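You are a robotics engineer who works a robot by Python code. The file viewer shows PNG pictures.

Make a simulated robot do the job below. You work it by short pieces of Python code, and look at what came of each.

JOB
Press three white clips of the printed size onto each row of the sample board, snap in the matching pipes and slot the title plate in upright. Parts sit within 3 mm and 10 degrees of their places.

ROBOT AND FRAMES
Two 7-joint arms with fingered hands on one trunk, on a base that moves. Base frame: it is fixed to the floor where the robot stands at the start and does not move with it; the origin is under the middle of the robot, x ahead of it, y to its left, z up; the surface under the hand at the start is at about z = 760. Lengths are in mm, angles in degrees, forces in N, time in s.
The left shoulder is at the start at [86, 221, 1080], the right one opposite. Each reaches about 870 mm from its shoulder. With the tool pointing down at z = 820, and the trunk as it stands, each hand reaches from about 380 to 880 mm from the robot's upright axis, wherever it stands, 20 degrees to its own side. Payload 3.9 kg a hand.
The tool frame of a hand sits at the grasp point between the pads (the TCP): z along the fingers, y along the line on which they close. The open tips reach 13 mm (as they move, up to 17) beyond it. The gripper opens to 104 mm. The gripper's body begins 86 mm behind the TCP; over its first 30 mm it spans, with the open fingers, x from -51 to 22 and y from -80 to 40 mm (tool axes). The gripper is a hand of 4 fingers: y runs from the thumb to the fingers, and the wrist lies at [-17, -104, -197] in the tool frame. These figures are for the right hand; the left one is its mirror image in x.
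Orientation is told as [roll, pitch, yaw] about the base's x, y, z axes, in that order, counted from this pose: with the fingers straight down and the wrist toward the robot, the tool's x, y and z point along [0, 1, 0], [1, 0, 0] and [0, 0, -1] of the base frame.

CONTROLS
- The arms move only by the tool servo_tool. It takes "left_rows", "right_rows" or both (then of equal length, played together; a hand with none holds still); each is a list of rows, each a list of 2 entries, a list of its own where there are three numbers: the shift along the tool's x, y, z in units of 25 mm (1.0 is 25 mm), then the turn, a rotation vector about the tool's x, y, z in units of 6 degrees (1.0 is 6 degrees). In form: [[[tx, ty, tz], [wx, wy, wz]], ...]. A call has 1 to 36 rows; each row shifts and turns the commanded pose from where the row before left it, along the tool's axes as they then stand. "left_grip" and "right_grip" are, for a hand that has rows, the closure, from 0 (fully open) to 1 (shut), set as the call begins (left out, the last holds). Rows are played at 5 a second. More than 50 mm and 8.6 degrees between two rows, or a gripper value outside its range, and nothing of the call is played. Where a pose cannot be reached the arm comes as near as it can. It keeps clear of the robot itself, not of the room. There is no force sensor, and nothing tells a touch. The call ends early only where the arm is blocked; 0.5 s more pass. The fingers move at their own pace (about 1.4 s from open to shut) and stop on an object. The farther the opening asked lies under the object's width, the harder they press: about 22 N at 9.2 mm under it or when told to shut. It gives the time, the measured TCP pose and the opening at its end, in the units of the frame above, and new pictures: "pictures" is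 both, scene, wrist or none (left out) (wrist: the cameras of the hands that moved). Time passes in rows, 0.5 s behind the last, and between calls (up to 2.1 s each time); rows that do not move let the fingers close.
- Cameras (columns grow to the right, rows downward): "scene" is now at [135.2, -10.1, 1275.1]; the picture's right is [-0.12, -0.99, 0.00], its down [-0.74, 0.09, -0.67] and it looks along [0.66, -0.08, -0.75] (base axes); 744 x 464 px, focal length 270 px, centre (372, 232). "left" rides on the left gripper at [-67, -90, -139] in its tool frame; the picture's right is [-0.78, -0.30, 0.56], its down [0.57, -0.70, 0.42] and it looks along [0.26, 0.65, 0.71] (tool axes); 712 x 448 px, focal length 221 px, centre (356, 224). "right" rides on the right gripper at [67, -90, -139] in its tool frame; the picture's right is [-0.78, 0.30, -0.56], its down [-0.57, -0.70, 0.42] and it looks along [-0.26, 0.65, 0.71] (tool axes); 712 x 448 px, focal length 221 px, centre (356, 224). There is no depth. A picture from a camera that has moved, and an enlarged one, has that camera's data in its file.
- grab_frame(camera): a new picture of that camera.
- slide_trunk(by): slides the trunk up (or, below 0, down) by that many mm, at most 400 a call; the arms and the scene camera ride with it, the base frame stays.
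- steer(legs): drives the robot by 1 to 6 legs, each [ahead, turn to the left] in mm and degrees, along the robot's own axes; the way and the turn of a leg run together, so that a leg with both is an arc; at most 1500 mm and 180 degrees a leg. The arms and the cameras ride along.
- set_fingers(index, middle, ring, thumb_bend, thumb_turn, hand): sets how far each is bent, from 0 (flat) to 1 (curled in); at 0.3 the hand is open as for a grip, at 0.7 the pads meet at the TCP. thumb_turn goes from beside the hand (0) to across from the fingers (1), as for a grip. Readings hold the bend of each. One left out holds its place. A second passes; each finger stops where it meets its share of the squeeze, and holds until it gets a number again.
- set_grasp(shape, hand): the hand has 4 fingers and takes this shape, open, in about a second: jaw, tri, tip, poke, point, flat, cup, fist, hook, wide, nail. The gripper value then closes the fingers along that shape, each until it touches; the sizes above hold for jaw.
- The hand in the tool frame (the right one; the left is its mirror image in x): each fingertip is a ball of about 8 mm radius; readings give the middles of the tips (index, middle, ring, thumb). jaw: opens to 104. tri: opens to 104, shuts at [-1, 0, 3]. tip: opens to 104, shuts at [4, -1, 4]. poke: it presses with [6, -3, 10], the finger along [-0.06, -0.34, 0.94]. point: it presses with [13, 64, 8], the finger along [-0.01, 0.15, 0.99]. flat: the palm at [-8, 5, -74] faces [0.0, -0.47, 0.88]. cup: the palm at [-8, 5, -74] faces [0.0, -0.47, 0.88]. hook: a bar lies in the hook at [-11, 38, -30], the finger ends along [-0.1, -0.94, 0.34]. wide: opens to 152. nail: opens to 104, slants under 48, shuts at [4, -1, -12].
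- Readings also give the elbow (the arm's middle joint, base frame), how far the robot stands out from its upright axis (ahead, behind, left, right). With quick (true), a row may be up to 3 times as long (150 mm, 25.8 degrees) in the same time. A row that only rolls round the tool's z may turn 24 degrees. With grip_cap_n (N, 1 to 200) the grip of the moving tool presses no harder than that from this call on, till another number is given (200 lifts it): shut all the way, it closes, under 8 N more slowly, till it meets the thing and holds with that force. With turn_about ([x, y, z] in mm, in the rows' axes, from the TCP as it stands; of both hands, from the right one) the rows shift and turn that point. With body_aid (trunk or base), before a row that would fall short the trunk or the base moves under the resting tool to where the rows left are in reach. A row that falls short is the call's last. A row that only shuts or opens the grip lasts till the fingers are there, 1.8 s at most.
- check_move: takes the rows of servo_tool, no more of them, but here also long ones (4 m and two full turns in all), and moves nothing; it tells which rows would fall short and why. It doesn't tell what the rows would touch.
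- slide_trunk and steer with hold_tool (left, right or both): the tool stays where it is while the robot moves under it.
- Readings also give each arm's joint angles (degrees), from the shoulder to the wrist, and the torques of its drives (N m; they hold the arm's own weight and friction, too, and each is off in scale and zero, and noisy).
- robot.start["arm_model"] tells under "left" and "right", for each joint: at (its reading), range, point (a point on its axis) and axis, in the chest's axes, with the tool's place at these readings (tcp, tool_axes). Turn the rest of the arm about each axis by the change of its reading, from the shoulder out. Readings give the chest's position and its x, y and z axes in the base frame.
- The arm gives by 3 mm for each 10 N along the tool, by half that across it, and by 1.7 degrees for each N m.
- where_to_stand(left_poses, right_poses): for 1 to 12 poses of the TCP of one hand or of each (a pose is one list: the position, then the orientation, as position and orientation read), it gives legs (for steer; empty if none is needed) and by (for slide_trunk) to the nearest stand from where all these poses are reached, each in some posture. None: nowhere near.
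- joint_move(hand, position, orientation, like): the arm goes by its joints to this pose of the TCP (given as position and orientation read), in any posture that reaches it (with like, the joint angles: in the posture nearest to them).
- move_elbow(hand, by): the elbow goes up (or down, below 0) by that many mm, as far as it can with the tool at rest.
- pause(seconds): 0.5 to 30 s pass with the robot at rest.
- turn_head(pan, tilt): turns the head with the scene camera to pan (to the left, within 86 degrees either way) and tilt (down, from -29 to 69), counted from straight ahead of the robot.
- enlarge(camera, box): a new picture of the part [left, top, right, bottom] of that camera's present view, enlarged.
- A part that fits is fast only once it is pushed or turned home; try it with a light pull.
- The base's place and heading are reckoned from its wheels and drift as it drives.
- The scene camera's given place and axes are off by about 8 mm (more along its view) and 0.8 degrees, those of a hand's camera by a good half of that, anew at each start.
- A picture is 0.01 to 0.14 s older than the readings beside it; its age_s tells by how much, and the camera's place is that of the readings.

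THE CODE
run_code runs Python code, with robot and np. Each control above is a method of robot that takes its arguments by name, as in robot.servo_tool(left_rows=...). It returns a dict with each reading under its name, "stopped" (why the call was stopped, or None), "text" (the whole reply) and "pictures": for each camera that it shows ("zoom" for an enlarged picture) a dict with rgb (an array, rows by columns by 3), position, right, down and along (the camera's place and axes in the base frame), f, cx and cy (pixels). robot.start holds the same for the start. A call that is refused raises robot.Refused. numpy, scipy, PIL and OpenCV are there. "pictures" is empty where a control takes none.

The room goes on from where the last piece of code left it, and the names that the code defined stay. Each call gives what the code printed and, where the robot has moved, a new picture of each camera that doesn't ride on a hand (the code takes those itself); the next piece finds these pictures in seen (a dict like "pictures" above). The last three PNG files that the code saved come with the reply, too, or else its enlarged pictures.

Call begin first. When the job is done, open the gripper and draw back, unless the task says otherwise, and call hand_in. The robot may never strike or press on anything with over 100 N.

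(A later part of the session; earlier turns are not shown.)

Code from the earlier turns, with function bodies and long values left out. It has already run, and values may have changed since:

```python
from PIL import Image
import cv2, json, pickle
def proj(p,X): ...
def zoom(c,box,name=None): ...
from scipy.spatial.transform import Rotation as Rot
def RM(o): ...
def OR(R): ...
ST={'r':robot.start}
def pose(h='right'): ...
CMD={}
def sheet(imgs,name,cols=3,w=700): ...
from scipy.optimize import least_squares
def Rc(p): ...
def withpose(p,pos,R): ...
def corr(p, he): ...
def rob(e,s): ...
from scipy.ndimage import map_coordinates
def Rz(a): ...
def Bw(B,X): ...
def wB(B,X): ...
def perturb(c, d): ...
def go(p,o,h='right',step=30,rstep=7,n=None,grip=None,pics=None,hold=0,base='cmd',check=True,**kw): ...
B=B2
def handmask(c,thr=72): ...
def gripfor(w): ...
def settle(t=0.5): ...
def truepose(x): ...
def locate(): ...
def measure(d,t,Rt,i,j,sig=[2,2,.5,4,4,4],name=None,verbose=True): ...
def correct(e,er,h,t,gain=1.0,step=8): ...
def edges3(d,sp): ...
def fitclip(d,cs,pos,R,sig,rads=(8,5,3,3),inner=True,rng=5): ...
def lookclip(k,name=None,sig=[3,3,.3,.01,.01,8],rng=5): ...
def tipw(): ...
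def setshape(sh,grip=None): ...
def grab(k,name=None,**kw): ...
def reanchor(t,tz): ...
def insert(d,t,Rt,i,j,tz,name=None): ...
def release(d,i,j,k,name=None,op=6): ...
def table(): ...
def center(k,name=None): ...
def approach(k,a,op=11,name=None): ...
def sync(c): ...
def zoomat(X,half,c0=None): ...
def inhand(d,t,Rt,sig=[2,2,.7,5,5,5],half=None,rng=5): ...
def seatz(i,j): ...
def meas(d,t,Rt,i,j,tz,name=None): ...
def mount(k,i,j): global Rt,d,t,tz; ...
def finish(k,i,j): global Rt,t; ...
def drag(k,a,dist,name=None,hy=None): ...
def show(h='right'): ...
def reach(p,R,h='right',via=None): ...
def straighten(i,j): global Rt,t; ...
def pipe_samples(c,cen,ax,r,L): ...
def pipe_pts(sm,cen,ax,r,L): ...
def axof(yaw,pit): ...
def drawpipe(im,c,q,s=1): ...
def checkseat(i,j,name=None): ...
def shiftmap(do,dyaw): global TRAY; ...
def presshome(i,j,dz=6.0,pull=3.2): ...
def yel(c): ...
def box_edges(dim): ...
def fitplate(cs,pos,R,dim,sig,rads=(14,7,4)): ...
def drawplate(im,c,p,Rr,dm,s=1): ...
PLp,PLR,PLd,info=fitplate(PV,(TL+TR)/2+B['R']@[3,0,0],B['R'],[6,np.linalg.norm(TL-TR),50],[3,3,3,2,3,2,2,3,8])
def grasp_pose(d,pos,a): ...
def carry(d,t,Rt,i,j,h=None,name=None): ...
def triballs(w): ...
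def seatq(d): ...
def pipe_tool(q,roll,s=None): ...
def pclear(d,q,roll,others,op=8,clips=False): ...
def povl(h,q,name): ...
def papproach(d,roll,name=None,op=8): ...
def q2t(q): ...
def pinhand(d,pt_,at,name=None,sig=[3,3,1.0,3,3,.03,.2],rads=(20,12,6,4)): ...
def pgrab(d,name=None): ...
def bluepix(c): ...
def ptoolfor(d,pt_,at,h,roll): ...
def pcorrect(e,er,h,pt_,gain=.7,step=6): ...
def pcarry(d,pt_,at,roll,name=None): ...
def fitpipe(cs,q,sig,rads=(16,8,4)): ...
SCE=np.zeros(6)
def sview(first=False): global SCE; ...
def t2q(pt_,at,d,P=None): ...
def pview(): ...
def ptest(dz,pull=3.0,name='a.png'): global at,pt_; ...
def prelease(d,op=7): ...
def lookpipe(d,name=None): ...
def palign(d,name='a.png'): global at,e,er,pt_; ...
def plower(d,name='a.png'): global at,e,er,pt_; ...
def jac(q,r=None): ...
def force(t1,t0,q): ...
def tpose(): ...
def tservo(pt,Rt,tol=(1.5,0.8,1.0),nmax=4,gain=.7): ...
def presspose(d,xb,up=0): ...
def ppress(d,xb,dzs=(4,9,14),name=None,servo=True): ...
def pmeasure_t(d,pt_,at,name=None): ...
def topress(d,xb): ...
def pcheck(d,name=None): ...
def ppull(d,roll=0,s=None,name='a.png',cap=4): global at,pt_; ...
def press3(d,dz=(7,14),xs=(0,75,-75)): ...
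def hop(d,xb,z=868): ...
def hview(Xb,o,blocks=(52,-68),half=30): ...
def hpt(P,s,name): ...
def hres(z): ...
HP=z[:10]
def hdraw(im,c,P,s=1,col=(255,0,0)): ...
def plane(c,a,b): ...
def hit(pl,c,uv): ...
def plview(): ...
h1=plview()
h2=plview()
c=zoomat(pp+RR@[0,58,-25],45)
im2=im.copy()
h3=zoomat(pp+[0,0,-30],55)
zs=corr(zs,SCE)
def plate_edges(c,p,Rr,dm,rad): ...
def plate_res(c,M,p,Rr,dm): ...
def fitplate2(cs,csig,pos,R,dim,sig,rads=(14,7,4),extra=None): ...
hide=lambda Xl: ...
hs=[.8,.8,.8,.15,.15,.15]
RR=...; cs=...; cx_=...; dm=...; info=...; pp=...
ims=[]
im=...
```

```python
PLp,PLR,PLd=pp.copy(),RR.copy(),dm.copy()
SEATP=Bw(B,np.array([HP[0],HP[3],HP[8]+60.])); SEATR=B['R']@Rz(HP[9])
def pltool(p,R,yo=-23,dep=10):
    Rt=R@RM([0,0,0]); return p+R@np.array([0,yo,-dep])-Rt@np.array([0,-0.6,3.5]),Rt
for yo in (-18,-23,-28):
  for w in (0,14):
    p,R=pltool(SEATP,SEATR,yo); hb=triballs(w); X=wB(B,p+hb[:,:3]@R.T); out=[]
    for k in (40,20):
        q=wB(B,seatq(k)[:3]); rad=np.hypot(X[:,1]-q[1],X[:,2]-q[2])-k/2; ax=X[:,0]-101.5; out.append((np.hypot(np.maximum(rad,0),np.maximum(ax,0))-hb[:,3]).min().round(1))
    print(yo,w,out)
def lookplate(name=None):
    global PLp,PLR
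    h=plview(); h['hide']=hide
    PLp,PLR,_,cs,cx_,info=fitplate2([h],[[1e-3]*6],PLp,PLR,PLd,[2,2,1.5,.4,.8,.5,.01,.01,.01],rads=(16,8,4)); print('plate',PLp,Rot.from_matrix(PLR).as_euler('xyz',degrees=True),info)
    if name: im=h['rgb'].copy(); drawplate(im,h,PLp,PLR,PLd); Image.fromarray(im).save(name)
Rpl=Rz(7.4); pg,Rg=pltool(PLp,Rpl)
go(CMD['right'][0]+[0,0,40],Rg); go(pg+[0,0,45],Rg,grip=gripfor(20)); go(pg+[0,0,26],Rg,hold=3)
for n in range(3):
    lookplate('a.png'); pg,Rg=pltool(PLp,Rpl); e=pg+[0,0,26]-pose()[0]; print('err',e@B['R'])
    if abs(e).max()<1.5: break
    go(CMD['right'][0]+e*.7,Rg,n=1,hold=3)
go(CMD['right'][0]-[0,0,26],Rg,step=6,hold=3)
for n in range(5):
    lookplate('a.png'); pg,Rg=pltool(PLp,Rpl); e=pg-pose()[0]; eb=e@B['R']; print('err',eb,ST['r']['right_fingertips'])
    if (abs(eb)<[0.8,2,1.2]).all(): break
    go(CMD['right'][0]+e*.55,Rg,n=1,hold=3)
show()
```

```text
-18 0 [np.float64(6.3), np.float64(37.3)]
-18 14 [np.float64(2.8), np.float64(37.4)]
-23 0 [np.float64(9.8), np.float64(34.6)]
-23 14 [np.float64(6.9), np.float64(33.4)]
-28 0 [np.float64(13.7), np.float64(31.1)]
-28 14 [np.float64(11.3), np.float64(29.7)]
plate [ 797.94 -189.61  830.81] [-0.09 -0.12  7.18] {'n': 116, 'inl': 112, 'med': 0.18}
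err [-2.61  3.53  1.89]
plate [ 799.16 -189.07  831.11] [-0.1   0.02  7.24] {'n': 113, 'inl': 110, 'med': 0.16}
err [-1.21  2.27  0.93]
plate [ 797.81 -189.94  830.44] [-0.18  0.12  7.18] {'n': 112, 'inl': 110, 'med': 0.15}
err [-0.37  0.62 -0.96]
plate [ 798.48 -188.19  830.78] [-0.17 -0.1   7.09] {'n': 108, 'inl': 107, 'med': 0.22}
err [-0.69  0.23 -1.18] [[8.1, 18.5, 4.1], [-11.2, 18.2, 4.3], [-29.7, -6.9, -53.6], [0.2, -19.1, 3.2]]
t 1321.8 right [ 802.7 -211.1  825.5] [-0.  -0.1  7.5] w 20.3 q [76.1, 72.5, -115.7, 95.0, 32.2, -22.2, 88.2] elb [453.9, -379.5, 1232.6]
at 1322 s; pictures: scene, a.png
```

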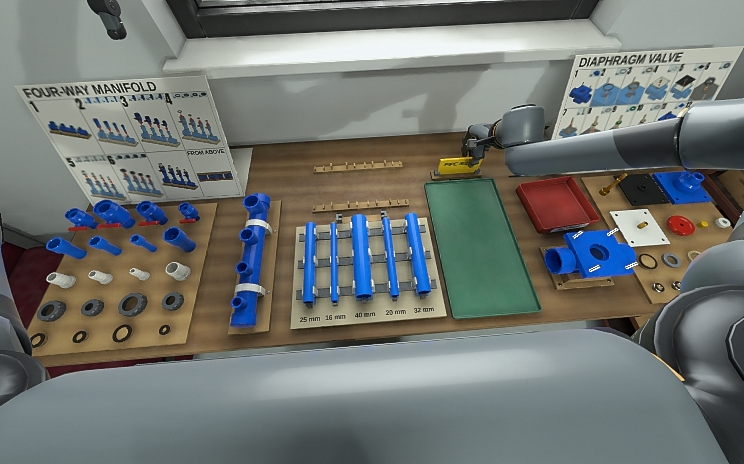

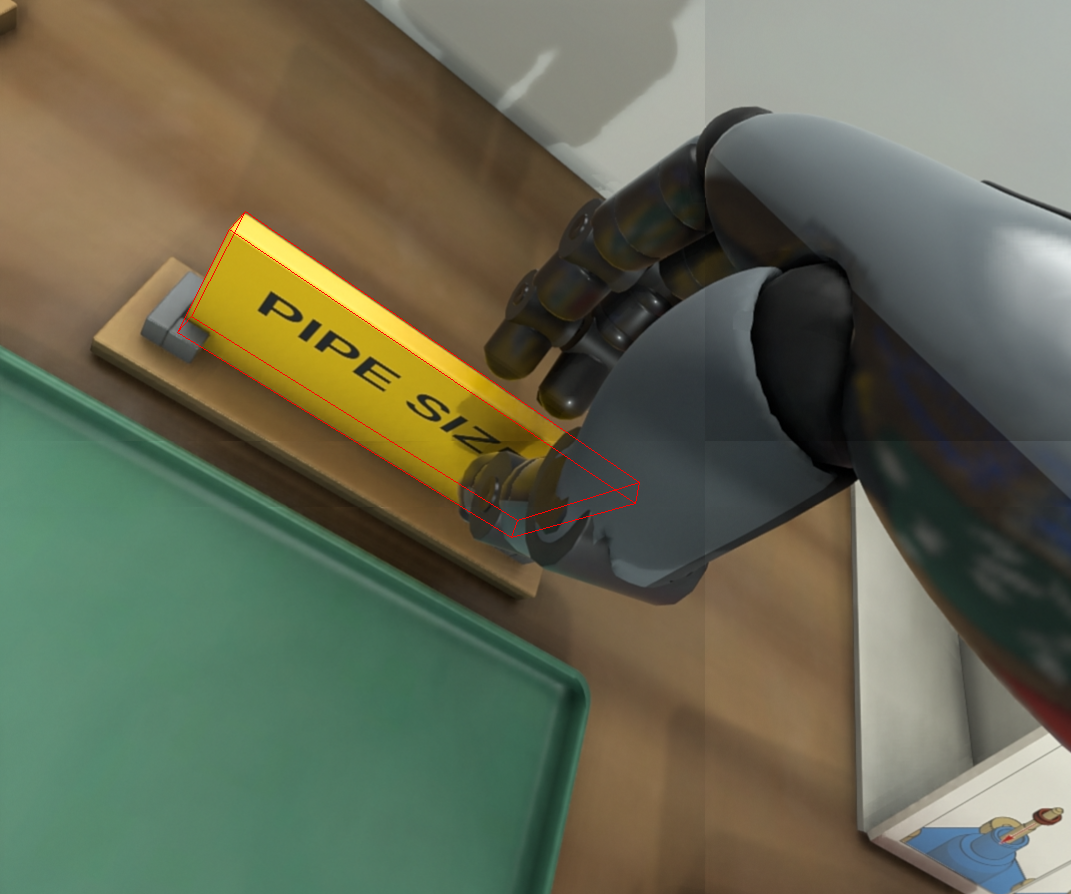

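```python
go(CMD['right'][0]+[-.3,0,-1.2],Rg,n=1,hold=2); lookplate()
r=go(*CMD['right'],grip=1.0,hold=5); print(r['right_gripper_width'],r['right_fingertips'])
def w2t(p,R,P_=None):
    P_=P_ or pose(); return P_[1].T@(p-P_[0]),P_[1].T@R
def t2w(pt,Rt,P_=None):
    P_=P_ or pose(); return P_[0]+P_[1]@pt,P_[1]@Rt
def plinhand(pt,Rt,name=None,hid=None,rads=(20,10,5,3),sig=[1.5,1.5,1.5,3,3,3]):
    h=plview()
    if hid: h['hide']=hid
    p,R=t2w(pt,Rt); p,R,_,cs,cx_,info=fitplate2([h],[[1e-3]*6],p,R,PLd,list(sig)+[.01]*3,rads=rads); pt,Rt=w2t(p,R)
    print('inhand',pt,Rot.from_matrix(RM([0,0,0])@Rt).as_euler('xyz',degrees=True),'world',p,Rot.from_matrix(R).as_euler('xyz',degrees=True),info)
    if name: im=h['rgb'].copy(); drawplate(im,h,p,R,PLd); Image.fromarray(im).save(name)
    return pt,Rt
lpt,lRt=w2t(PLp,PLR); print(lpt); lpt,lRt=plinhand(lpt,lRt,None,hide)
t0=ST['r']['right_joint torques']
r=go(CMD['right'][0]+[0,0,5],Rg,step=2.5,hold=2); lpt,lRt=plinhand(lpt,lRt,'a.png',hide); print(force(r['right_joint torques'][:4],t0[:4],r['right_joint angles'])[1]); show()
```

```text
plate [ 798.98 -189.96  831.27] [-0.24  0.29  7.07] {'n': 109, 'inl': 105, 'med': 0.25}
1.2 [[6.4, 7.6, 3.4], [-10.9, 7.1, 3.6], [-30.5, -6.0, -63.2], [-0.2, -9.8, 1.7]]
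[22.69  0.35 -5.43]
inhand [23.54  0.15 -5.41] [-0.81  0.95 -0.44] world [ 799.07 -189.82  831.26] [-0.9   0.85  7.11] {'n': 109, 'inl': 106, 'med': 0.09}
inhand [23.6   0.1  -5.38] [-1.09  1.03 -0.48] world [ 799.8  -189.    834.43] [-1.09  0.9   7.1 ] {'n': 109, 'inl': 107, 'med': 0.09}
0.8844591434448018
t 1326.0 right [ 802.8 -212.4  829. ] [-0.  -0.1  7.6] w 1.2 q [76.5, 72.9, -115.8, 95.5, 32.5, -22.5, 87.9] elb [455.8, -382.4, 1235.6]
at 1326 s; pictures: scene, a.png
```

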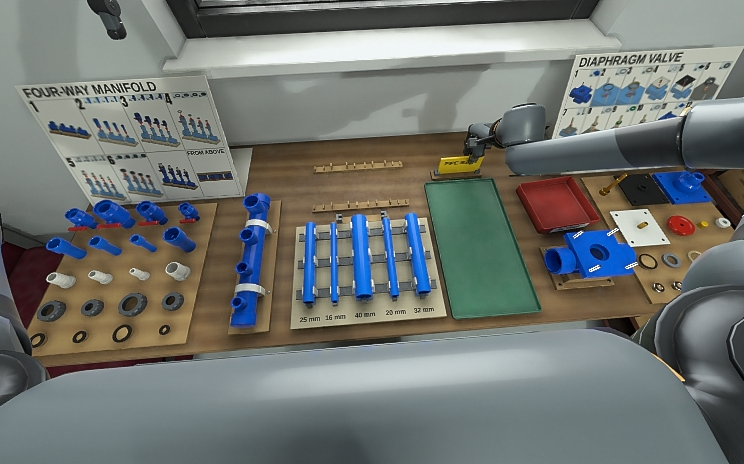

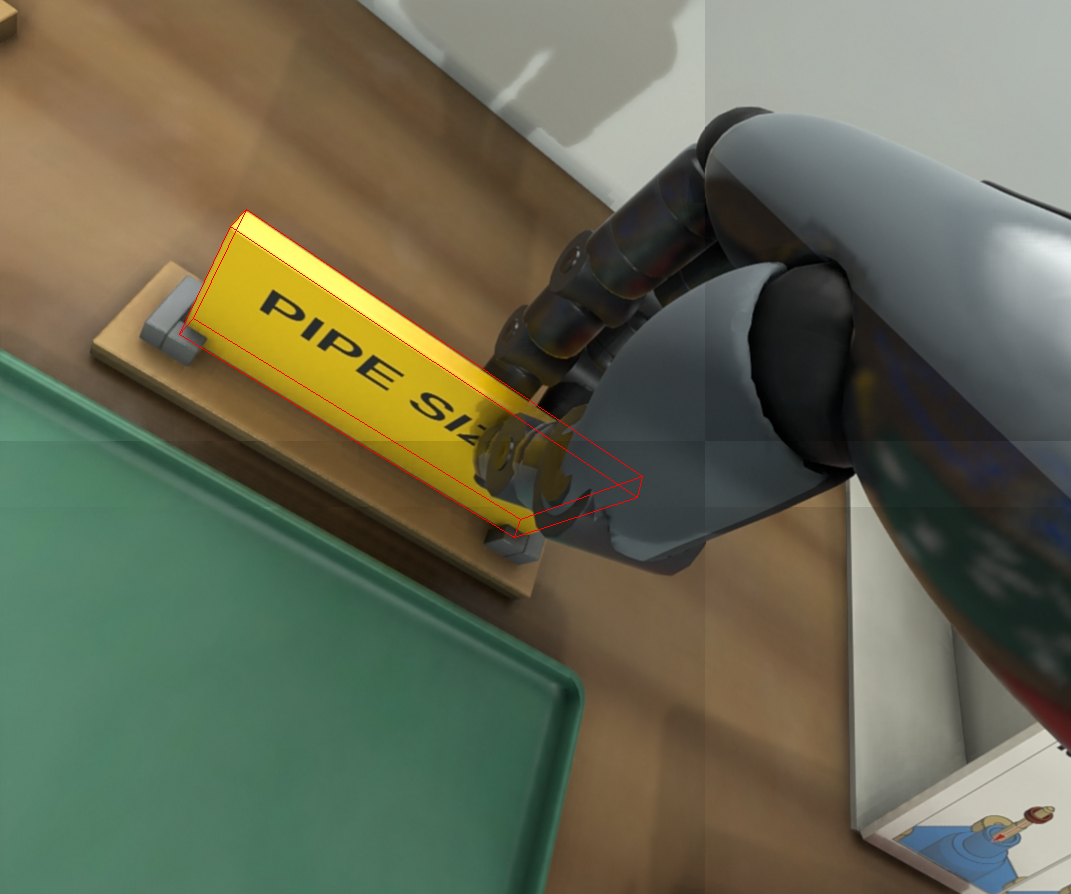

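```python
r=go(CMD['right'][0]+[0,0,15],Rg,step=3,hold=2); lpt,lRt=plinhand(lpt,lRt,None,hide); print(r['right_gripper_width'],r['right_fingertips'])
r=go(CMD['right'][0]+[0,0,35],Rg,step=8,hold=2); lpt,lRt=plinhand(lpt,lRt,None); print(r['right_gripper_width'],r['right_fingertips'])
settle(2); lpt,lRt=plinhand(lpt,lRt,'a.png'); show()
```

```text
inhand [23.64  0.23 -5.55] [-1.39  2.32 -0.93] world [ 798.6  -188.94  850.11] [-1.43  2.27  6.55] {'n': 109, 'inl': 107, 'med': 0.08}
0.9 [[6.4, 7.6, 3.4], [-10.9, 7.1, 3.6], [-30.2, -5.5, -64.0], [-0.2, -9.8, 1.7]]
inhand [23.39 -0.56 -6.85] [-1.29  2.39 -0.86] world [ 798.18 -188.72  887.06] [-1.23  2.38  6.76] {'n': 138, 'inl': 137, 'med': 0.11}
0.9 [[6.4, 7.6, 3.4], [-10.9, 7.1, 3.6], [-30.2, -5.5, -64.0], [-0.2, -9.8, 1.7]]
inhand [23.31 -0.75 -7.12] [-1.2   2.31 -0.79] world [ 798.09 -188.86  886.92] [-1.16  2.32  6.83] {'n': 137, 'inl': 136, 'med': 0.1}
t 1331.1 right [ 801.9 -211.9  879.8] [0.  0.  7.6] w 0.9 q [86.1, 76.5, -121.0, 101.0, 40.4, -23.9, 82.8] elb [444.9, -382.7, 1274.2]
at 1331 s; pictures: scene, a.png
```

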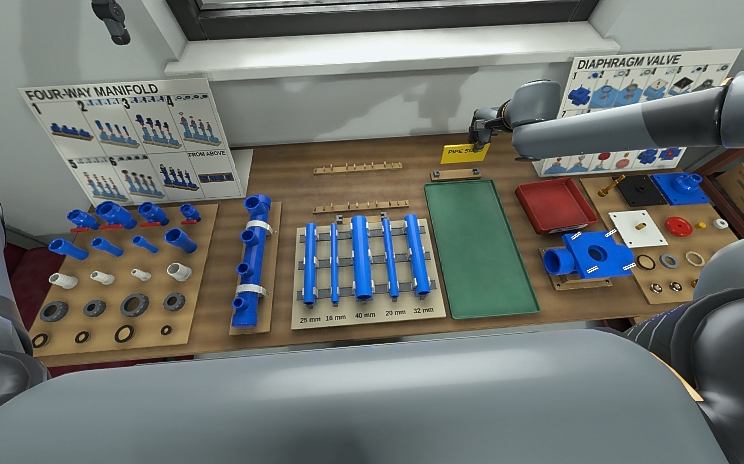

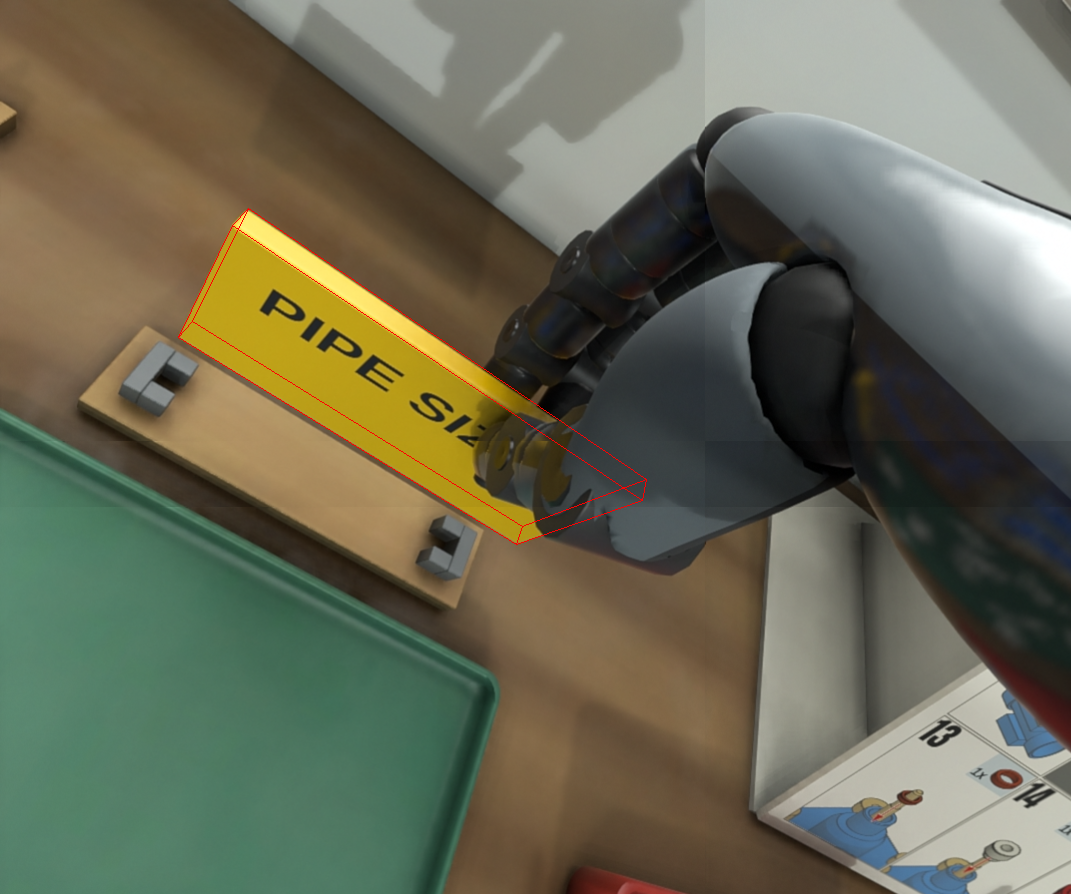

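```python
def pltarget(pt,Rt,h,roll=0):
    Rp=SEATR@Rot.from_euler('x',roll,degrees=True).as_matrix(); bot=SEATP+[0,0,h-60]; top=bot+Rp@[0,0,60.]
    Ra=Rp@Rt.T; return top-Ra@pt,Ra
def plmeasure(name='a.png',hid=None,rads=(12,6,3),sig=[1,1,1,1.5,1.5,1.5]):
    global lpt,lRt
    h=plview(); 
    if hid: h['hide']=hid
    x,hc,li=locate(); P_=truepose(x); hh=dict(h); hh.update({k:v for k,v in perturb(h,x).items() if k in('position','right','down','along')})
    p,R=t2w(lpt,lRt,P_); p,R,_,cs,cx_,info=fitplate2([hh],[[1e-3]*6],p,R,PLd,list(sig)+[.01]*3,rads=rads); lpt,lRt=w2t(p,R,P_)
    eb=(p+R@[0,0,-60.]-(SEATP-[0,0,60]))@SEATR; er=Rot.from_matrix(SEATR.T@R).as_euler('xyz',degrees=True)
    cl=[((p+R@[0,s*60,-60.])-(SEATP+SEATR@[0,s*60,-60.]))@SEATR for s in(1,-1)]
    print('bottom',eb,'rpy',er,'L',cl[0],'R',cl[1],'t',lpt,list(info.values()),li[:4],'cmd-true',CMD['right'][0]-P_[0],ST['r']['right_joint torques'][:4])
    if name:
        ims=[]
        for s in(1,-1):
            c=perturb(zoomat(SEATP+SEATR@[0,s*57,-43+max(0,eb[2]-17)/2],25),x); im=np.array(c['rgb']); ims.append(im.copy()); hdraw(im,c,HP,col=(0,255,0)); drawplate(im,c,p,R,PLd); ims.append(im)
        sheet(ims,name,cols=2,w=800)
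    return eb,er,p,R,P_
def plcorrect(m,h,gain=.7,step=3,roll=0,rg=None):
    eb,er,p,R,P_=m; pc,Ra=CMD['right']; rg=gain if rg is None else rg
    Rd=SEATR@Rot.from_euler('x',roll,degrees=True).as_matrix(); dR=Rot.from_rotvec(Rot.from_matrix(Rd@R.T).as_rotvec()*rg).as_matrix()
    b=lpt+lRt@[0,0,-60.]; cb=pc+Ra@b
    return go(cb+SEATR@((np.array([0,0,h])-eb)*[gain,gain,1])-dR@Ra@b,dR@Ra,step=step,hold=3)
pt,Rp=pltarget(lpt,lRt,40); print(pt,OR(Rp),reach(pt,Rp,via=[pt[0],pt[1],908]))
p,Ra=CMD['right']; go([p[0],p[1],908],Ra,step=12); go([pt[0],pt[1],908],Rp,step=18,hold=1); go(pt,Rp,step=10,hold=3); show()
m=plmeasure()
```

```text
[629.44  58.01 866.59] [ 1.17 -2.33  8.06] every row is in reach
t 1337.8 right [631.2  54.3 864.2] [ 1.3 -2.2  8.2] w 0.9 q [83.6, 51.2, -113.7, 124.3, 23.4, -64.7, 118.7] elb [519.4, -289.2, 1232.5]
bottom [ 1.35 -4.81 38.41] rpy [0.18 0.16 0.81] L [ 0.5  -4.82 38.6 ] R [ 2.2  -4.81 38.22] t [23.08 -1.19 -7.22] [131, 130, 0.22] (31, 0, 0, 0.19) cmd-true [-2.58  4.47  1.67] [15.57, 4.05, 6.9, 2.35]
at 1338 s; pictures: scene, a.png
```

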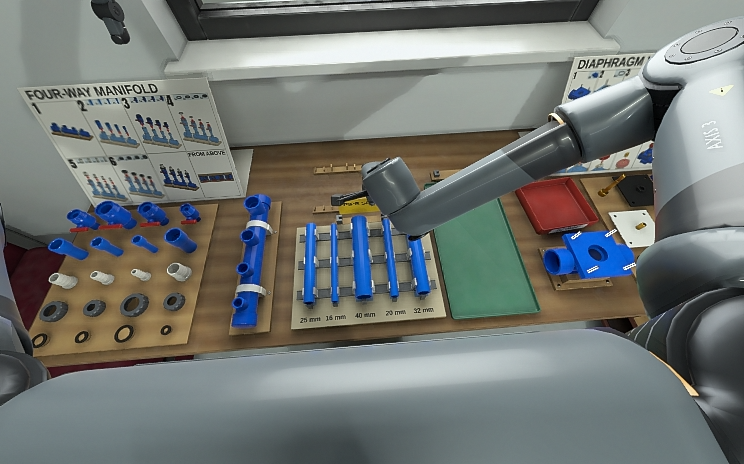

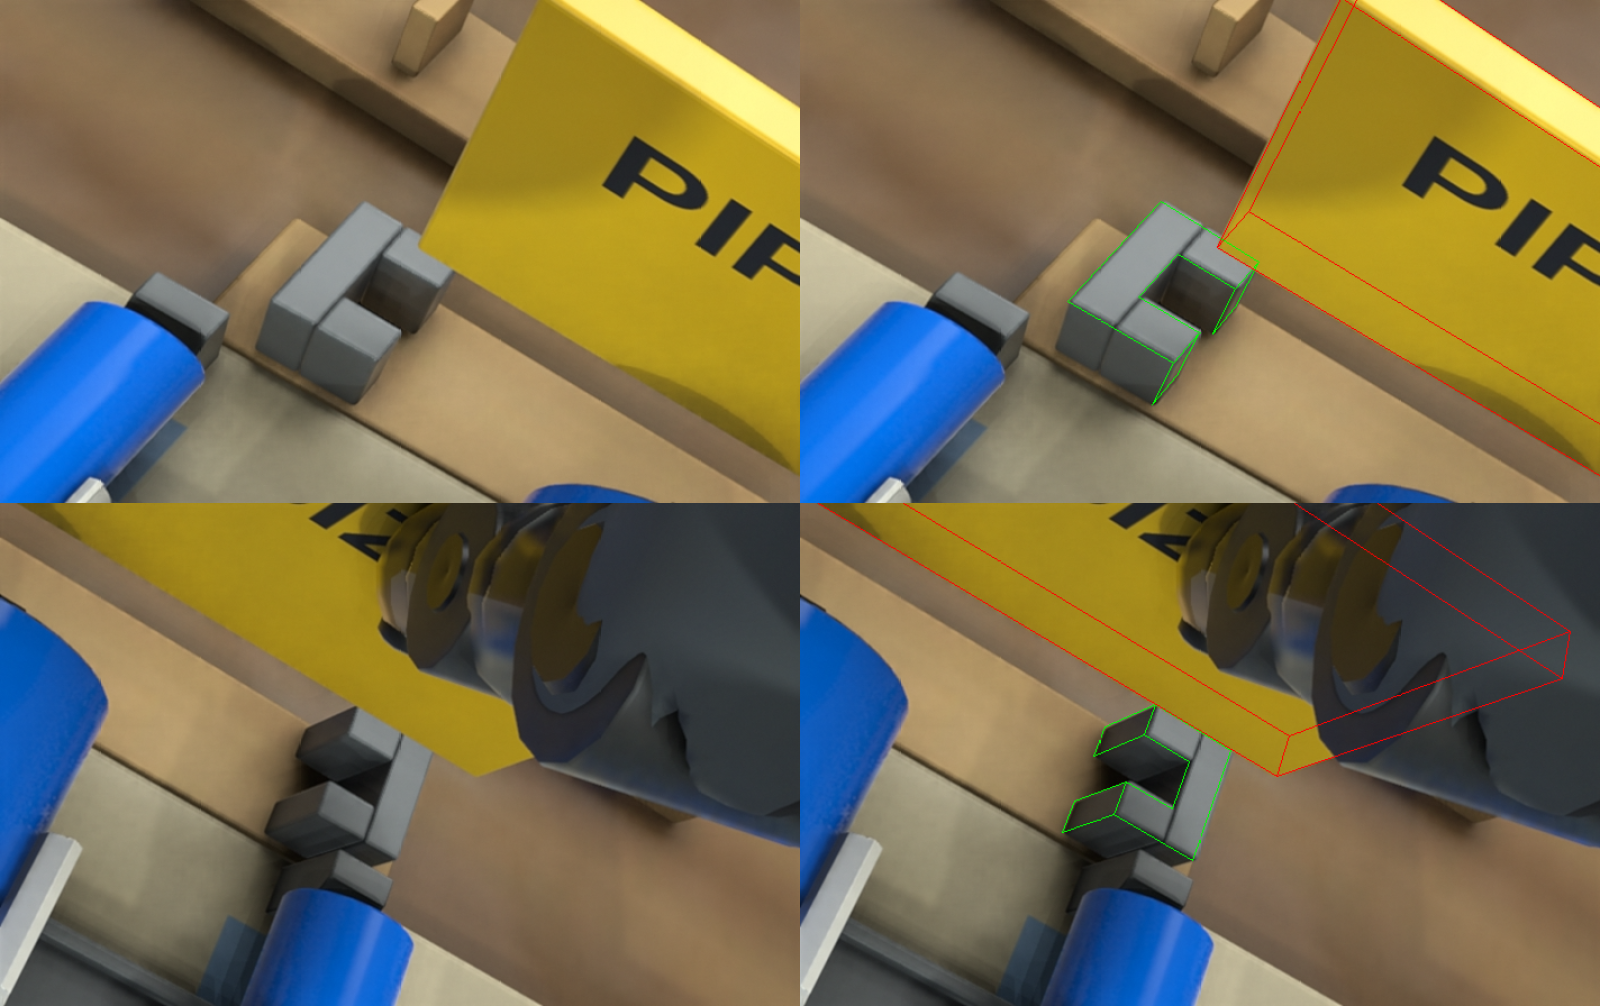

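```python
for n,h in enumerate((27,22,20.5,20,20,20,20,20)):
    plcorrect(m,h,gain=.8 if n==0 else .55); m=plmeasure(None)
    if n>=2 and abs(m[0][0])+abs(np.radians(m[1][2]))*60<0.45 and abs(m[0][1])<0.4: break
m=plmeasure(); show()
```

```text
bottom [ 0.94 -0.54 28.28] rpy [ 0.31 -0.2   0.15] L [ 0.78 -0.54 28.61] R [ 1.09 -0.54 27.95] t [23.18 -1.08 -7.21] [131, 129, 0.22] (27, 0, 0, 0.38) cmd-true [-2.99  4.38  0.4 ] [15.74, 3.83, 6.85, 2.49]
bottom [ 1.12  0.34 21.49] rpy [ 0.24 -0.42  0.  ] L [ 1.11  0.34 21.74] R [ 1.12  0.35 21.24] t [23.24 -0.94 -6.95] [132, 123, 0.17] (24, 0, 0, 0.23) cmd-true [-3.19  3.92  0.69] [15.18, 3.23, 6.73, 2.13]
bottom [ 0.52 -0.2  20.68] rpy [-0.06  0.02  0.02] L [ 0.5  -0.2  20.62] R [ 0.54 -0.2  20.75] t [23.25 -0.91 -6.89] [132, 123, 0.17] (26, 0, 0, 0.15) cmd-true [-3.41  4.1   0.39] [15.27, 3.96, 6.84, 2.31]
bottom [-0.03 -0.04 19.52] rpy [-0.1   0.1  -0.01] L [-0.01 -0.04 19.41] R [-0.04 -0.04 19.63] t [23.27 -0.85 -6.82] [132, 122, 0.18] (25, 0, 0, 0.25) cmd-true [-3.16  4.03  0.78] [15.4, 3.93, 6.86, 2.38]
bottom [-0.01 -0.04 19.52] rpy [-0.11  0.11 -0.02] L [ 0.01 -0.04 19.4 ] R [-0.03 -0.04 19.64] t [23.28 -0.83 -6.8 ] [132, 121, 0.16] (26, 0, 0, 0.24) cmd-true [-3.17  4.03  0.76] [15.4, 3.93, 6.86, 2.38]
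t 1342.8 right [629.1  57.2 846.1] [ 0.7 -2.3  7.7] w 0.9 q [81.5, 48.4, -114.1, 121.7, 21.8, -65.7, 120.0] elb [522.3, -273.8, 1216.4]
at 1343 s; pictures: scene, a.png
```

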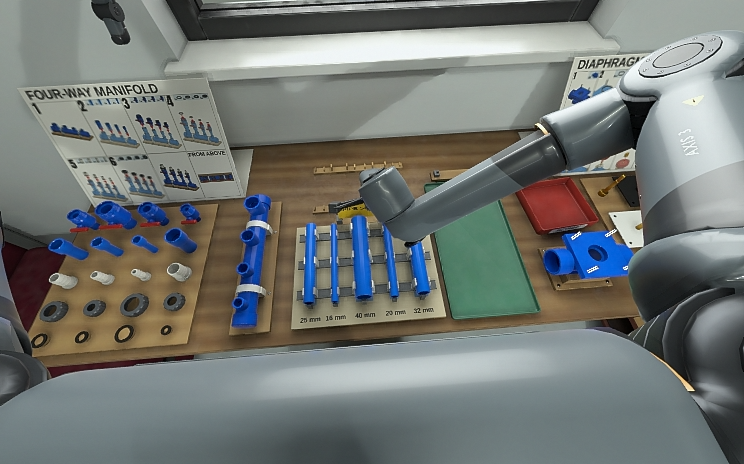

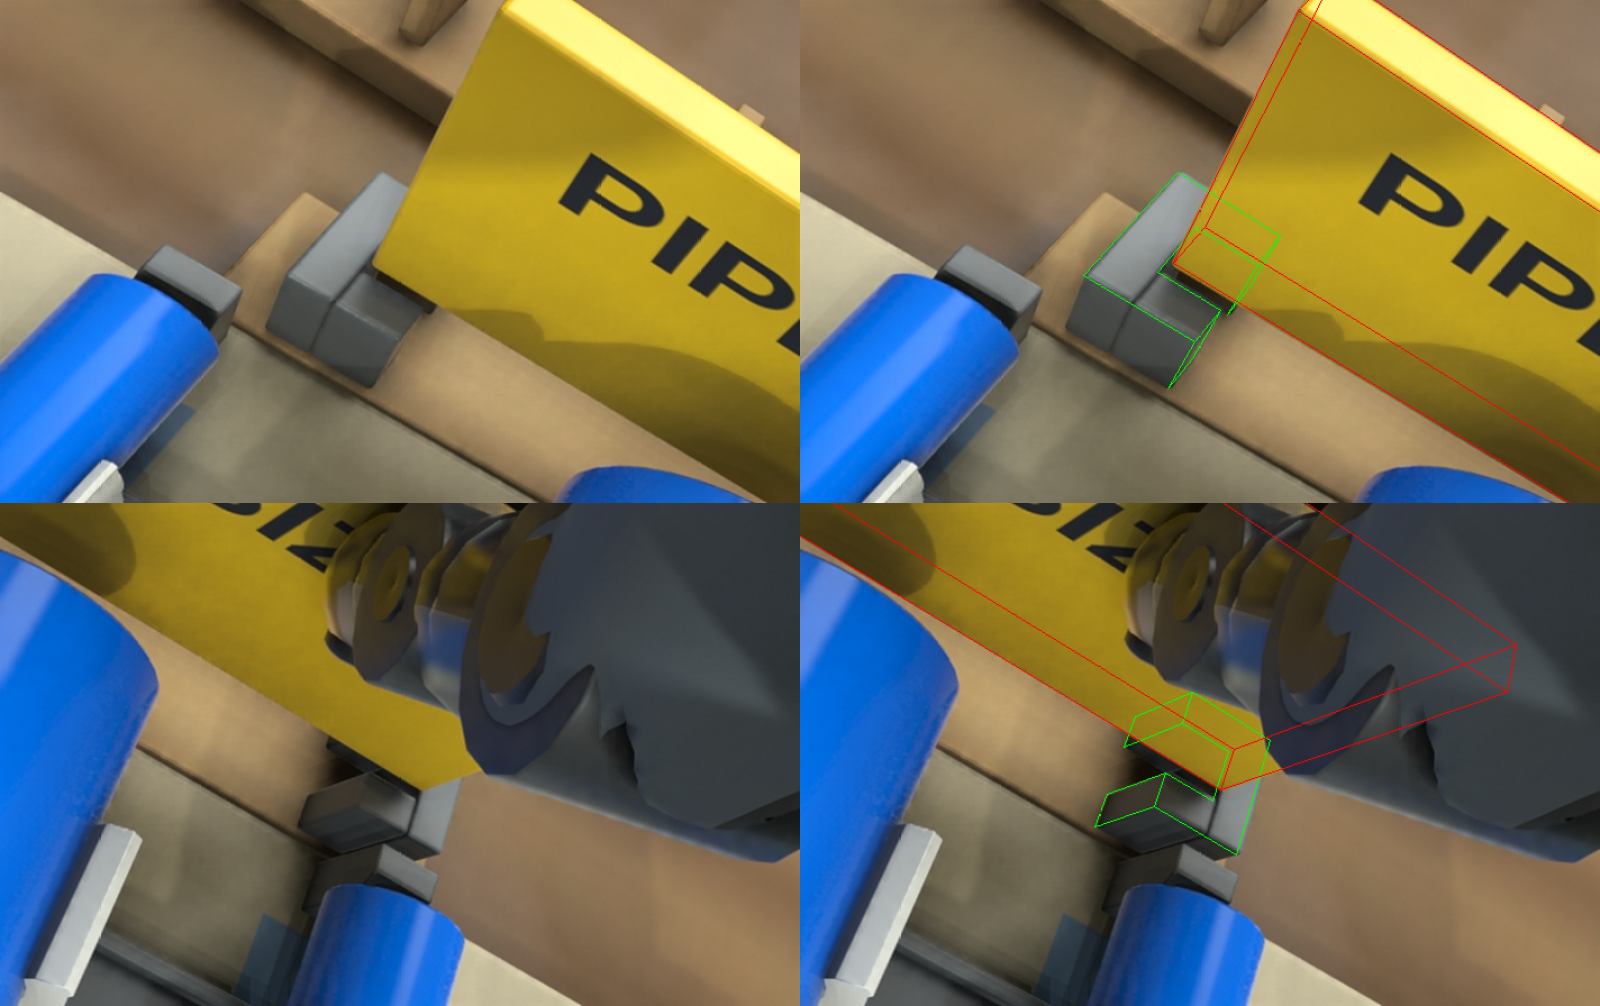

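```python
def hidfor(h): return lambda Xl:(Xl[:,2]<-60+max(0,17-h)+6)&(abs(Xl[:,1])>42)
plcorrect(m,17.5,gain=.4,step=1.5); m=plmeasure(None)
plcorrect(m,14.5,gain=.4,step=1.5); m=plmeasure('a.png',hid=hidfor(14.5),rads=(6,3),sig=[.4,.4,.4,.5,.5,.5]); show()
```

```text
bottom [-0.31 -0.05 17.19] rpy [-0.04  0.22 -0.03] L [-0.28 -0.05 17.15] R [-0.35 -0.05 17.23] t [23.26 -0.83 -6.81] [129, 113, 0.2] (25, 0, 0, 0.21) cmd-true [-2.99  4.1   1.07] [15.89, 3.2, 6.69, 2.62]
bottom [-0.25  0.24 17.01] rpy [-0.03  0.67 -0.08] L [-0.17  0.24 16.99] R [-0.33  0.24 17.04] t [23.23 -0.71 -7.05] [110, 99, 0.18] (26, 0, 0, 0.15) cmd-true [-3.34  3.74 -1.2 ] [13.81, 3.19, 5.28, 2.43]
t 1345.0 right [629.6  58.2 844.1] [ 0.7 -2.4  7.6] w 0.9 q [81.9, 47.8, -114.9, 121.3, 21.6, -65.3, 120.8] elb [525.1, -276.1, 1216.6]
at 1345 s; pictures: scene, a.png
```

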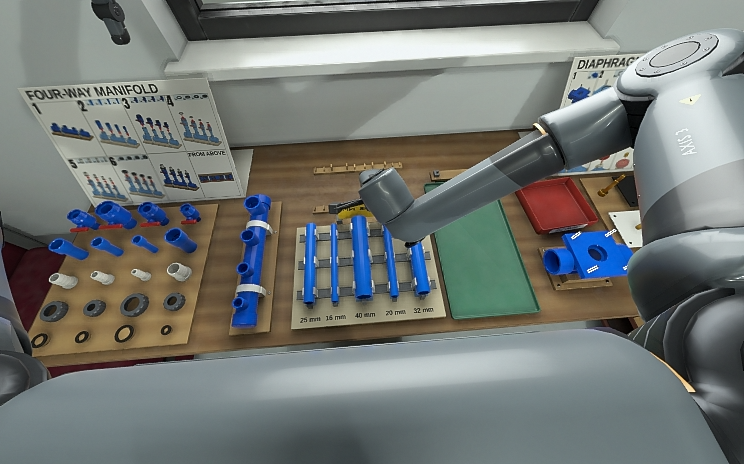

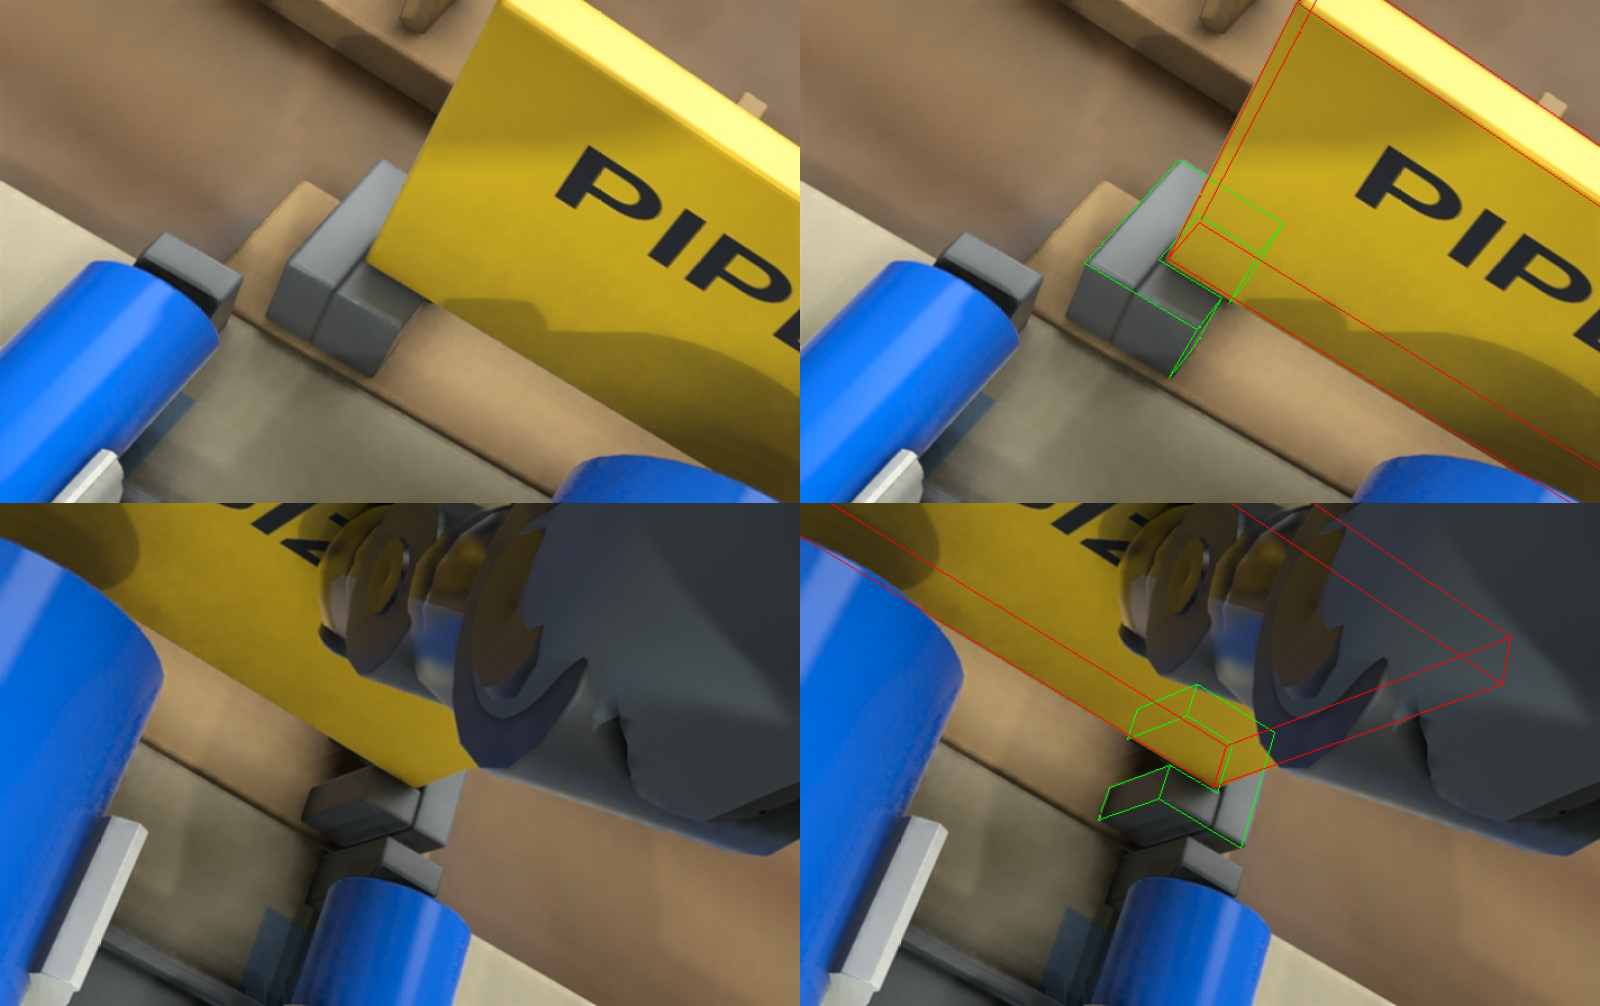

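```python
p,Ra=CMD['right']; go(p+[0,0,3.2],Ra,step=2,hold=2); m=plmeasure(None,rads=(6,3))
def plaim(m,h,dx=0,dy=0,gain=.6,step=1.5):
    m2=(m[0]-[dx,dy,0],)+tuple(m[1:]); return plcorrect(m2,h,gain=gain,step=step)
for n in range(5):
    plaim(m,17.9,dx=.25,dy=-.05); m=plmeasure(None,rads=(6,3))
    if abs(m[0][0]-.25)<0.2 and abs(m[0][1]+.05)<0.2: break
p,Ra=CMD['right']; go(p+[0,0,-(m[0][2]-15)],Ra,step=1,hold=3); m=plmeasure('a.png',hid=hidfor(14.5),rads=(6,3),sig=[.4,.4,.4,.5,.5,.5]); show()
```

```text
bottom [-1.07  0.38 17.73] rpy [-0.05  0.51  0.08] L [-1.15  0.38 17.68] R [-0.99  0.38 17.79] t [23.27 -0.79 -6.83] [125, 114, 0.17] (26, 0, 0, 0.15) cmd-true [-2.42  3.73  1.07] [15.61, 3.42, 6.84, 2.18]
bottom [ 0.58 -0.03 17.52] rpy [-0.17 -0.04  0.09] L [ 0.49 -0.03 17.35] R [ 0.68 -0.03 17.7 ] t [23.25 -0.88 -6.83] [132, 114, 0.17] (25, 0, 0, 0.33) cmd-true [-3.13  3.64  1.37] [15.25, 3.11, 6.84, 2.3]
bottom [-0.4   0.17 18.06] rpy [-0.11 -0.31  0.43] L [-0.85  0.17 17.94] R [ 0.06  0.17 18.18] t [23.25 -1.31 -6.48] [133, 114, 0.18] (26, 0, 0, 0.16) cmd-true [-2.46  3.42  0.99] [15.39, 3.21, 6.8, 2.33]
bottom [ 0.23 -0.57 18.15] rpy [-0.04  0.01  0.12] L [ 0.1  -0.57 18.11] R [ 0.36 -0.57 18.19] t [23.21 -1.43 -6.59] [133, 122, 0.17] (25, 0, 0, 0.25) cmd-true [-2.97  3.94  0.81] [15.02, 3.99, 6.82, 2.16]
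bottom [ 0.24 -0.57 18.08] rpy [-0.    0.03  0.13] L [ 0.1  -0.57 18.07] R [ 0.38 -0.57 18.08] t [23.18 -1.46 -6.65] [134, 123, 0.16] (25, 0, 0, 0.26) cmd-true [-3.09  4.22  0.69] [15.6, 3.25, 6.78, 2.34]
bottom [ 0.38  0.47 17.86] rpy [0.03 0.01 0.16] L [ 0.21  0.47 17.9 ] R [ 0.54  0.47 17.83] t [23.22 -1.37 -6.54] [133, 121, 0.14] (26, 0, 0, 0.23) cmd-true [-3.08  3.56  0.66] [15.61, 3.9, 6.77, 2.24]
bottom [ 0.24  0.4  15.37] rpy [0.89 0.82 0.78] L [-0.56  0.39 16.3 ] R [ 1.05  0.41 14.44] t [23.24 -1.23 -6.61] [112, 100, 0.38] (26, 0, 0, 0.23) cmd-true [-3.76  4.45  0.36] [15.0, 3.85, 6.66, 2.64]
t 1352.0 right [630.8  57.3 841.4] [ 1.1 -2.4  7.2] w 0.6 q [81.3, 48.1, -114.6, 121.2, 21.1, -65.2, 121.1] elb [523.3, -275.3, 1218.5]
at 1352 s; pictures: scene, a.png
```

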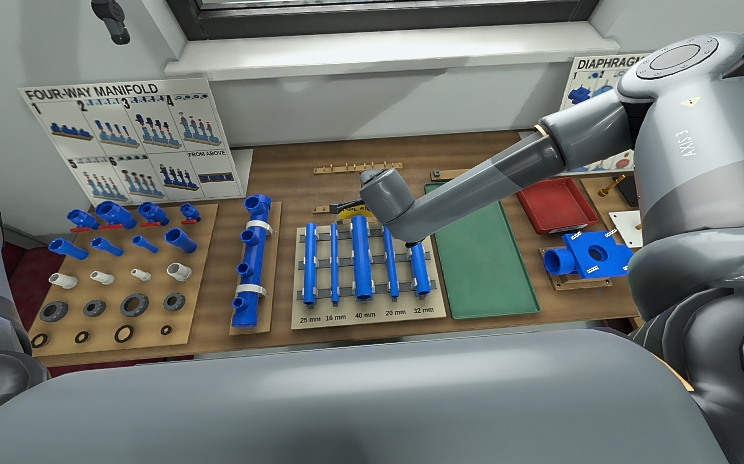

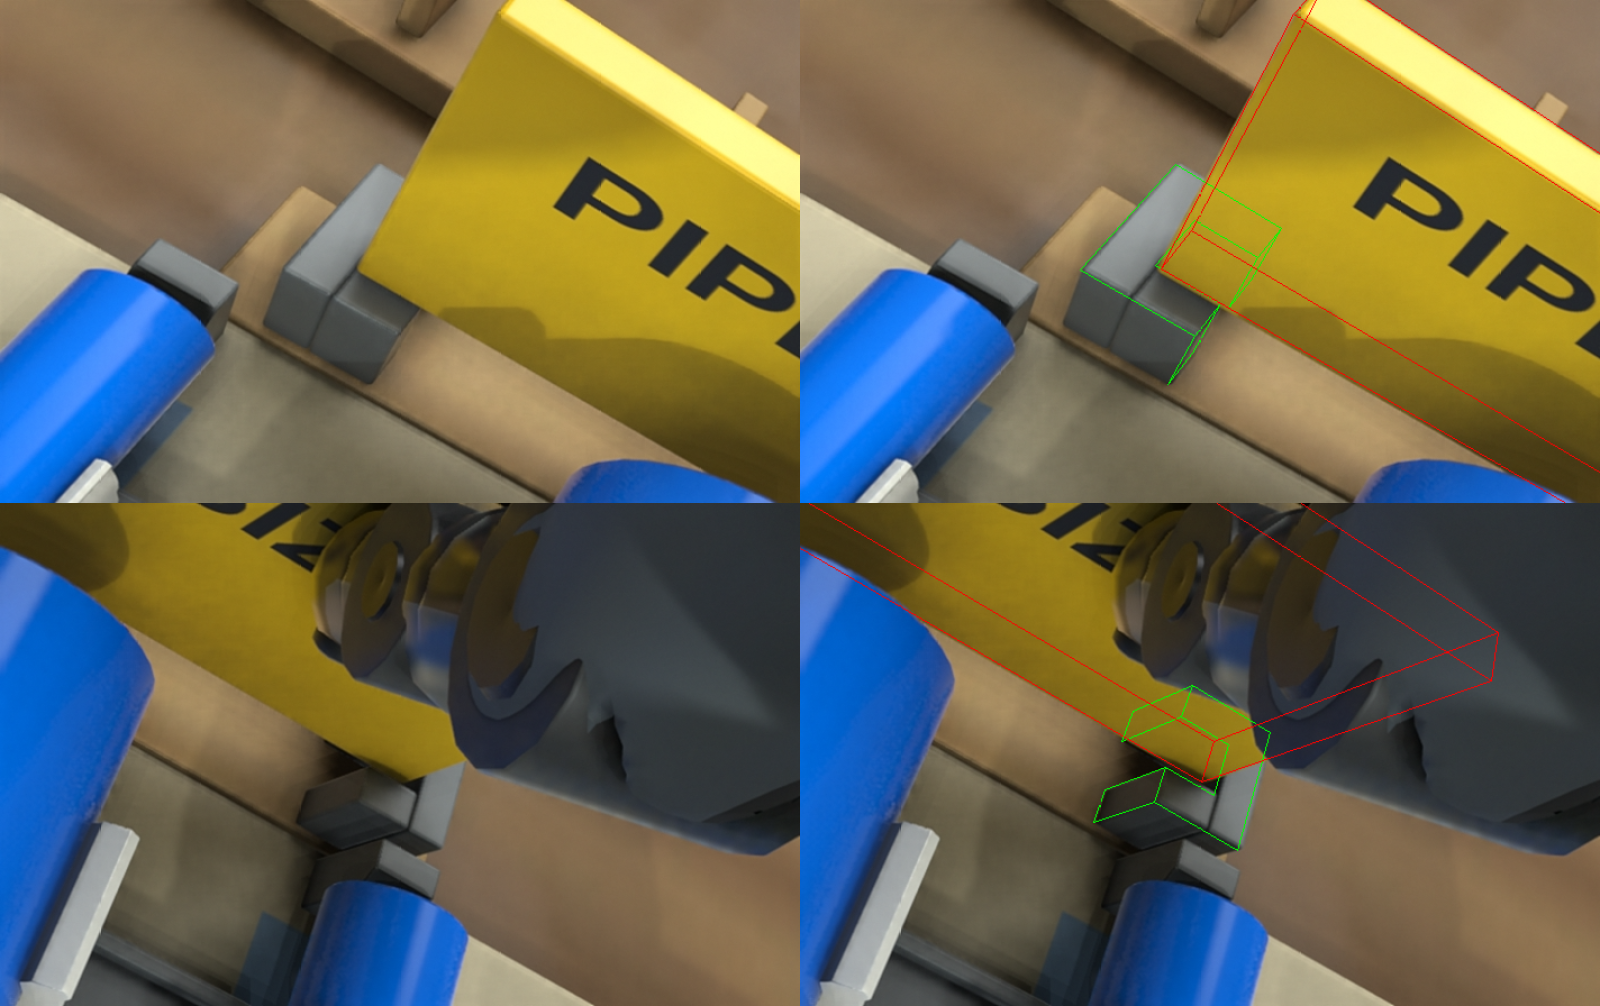

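```python
m=plmeasure(None,hid=lambda Xl:(Xl[:,2]<-57)&(Xl[:,1]<-50),rads=(8,5,3),sig=[1,1,1,1.5,1.5,1.5])
def nudge(dxyz=(0,0,0),rot=(0,0,0),about=(0,0,-60),hold=3):
    pc,Ra=CMD['right']; b=lpt+lRt@np.array(about,float); cb=pc+Ra@b; dR=Rot.from_rotvec(SEATR@np.array(rot,float),degrees=True).as_matrix()
    return go(cb+SEATR@np.array(dxyz,float)-dR@Ra@b,dR@Ra,step=1.5,hold=hold)
nudge((0.1,-0.7,0),(0,0,-0.55),about=(0,-56,-60)); m=plmeasure('a.png',hid=hidfor(14),rads=(8,5,3),sig=[1,1,1,1.5,1.5,1.5])
```

```text
bottom [ 0.06  0.55 15.58] rpy [1.26 0.88 1.05] L [-1.02  0.53 16.9 ] R [ 1.14  0.58 14.26] t [23.   -1.33 -6.79] [123, 111, 0.14] (26, 0, 0, 0.23) cmd-true [-3.77  4.44  0.34] [15.0, 3.85, 6.66, 2.64]
bottom [ 0.03  0.76 15.49] rpy [1.55 1.01 0.61] L [-0.58  0.73 17.11] R [ 0.64  0.78 13.86] t [22.94 -1.45 -6.92] [109, 97, 0.14] (26, 0, 0, 0.25) cmd-true [-3.19  3.85  0.58] [15.53, 3.0, 6.72, 2.38]
at 1353 s; pictures: scene, a.png
```

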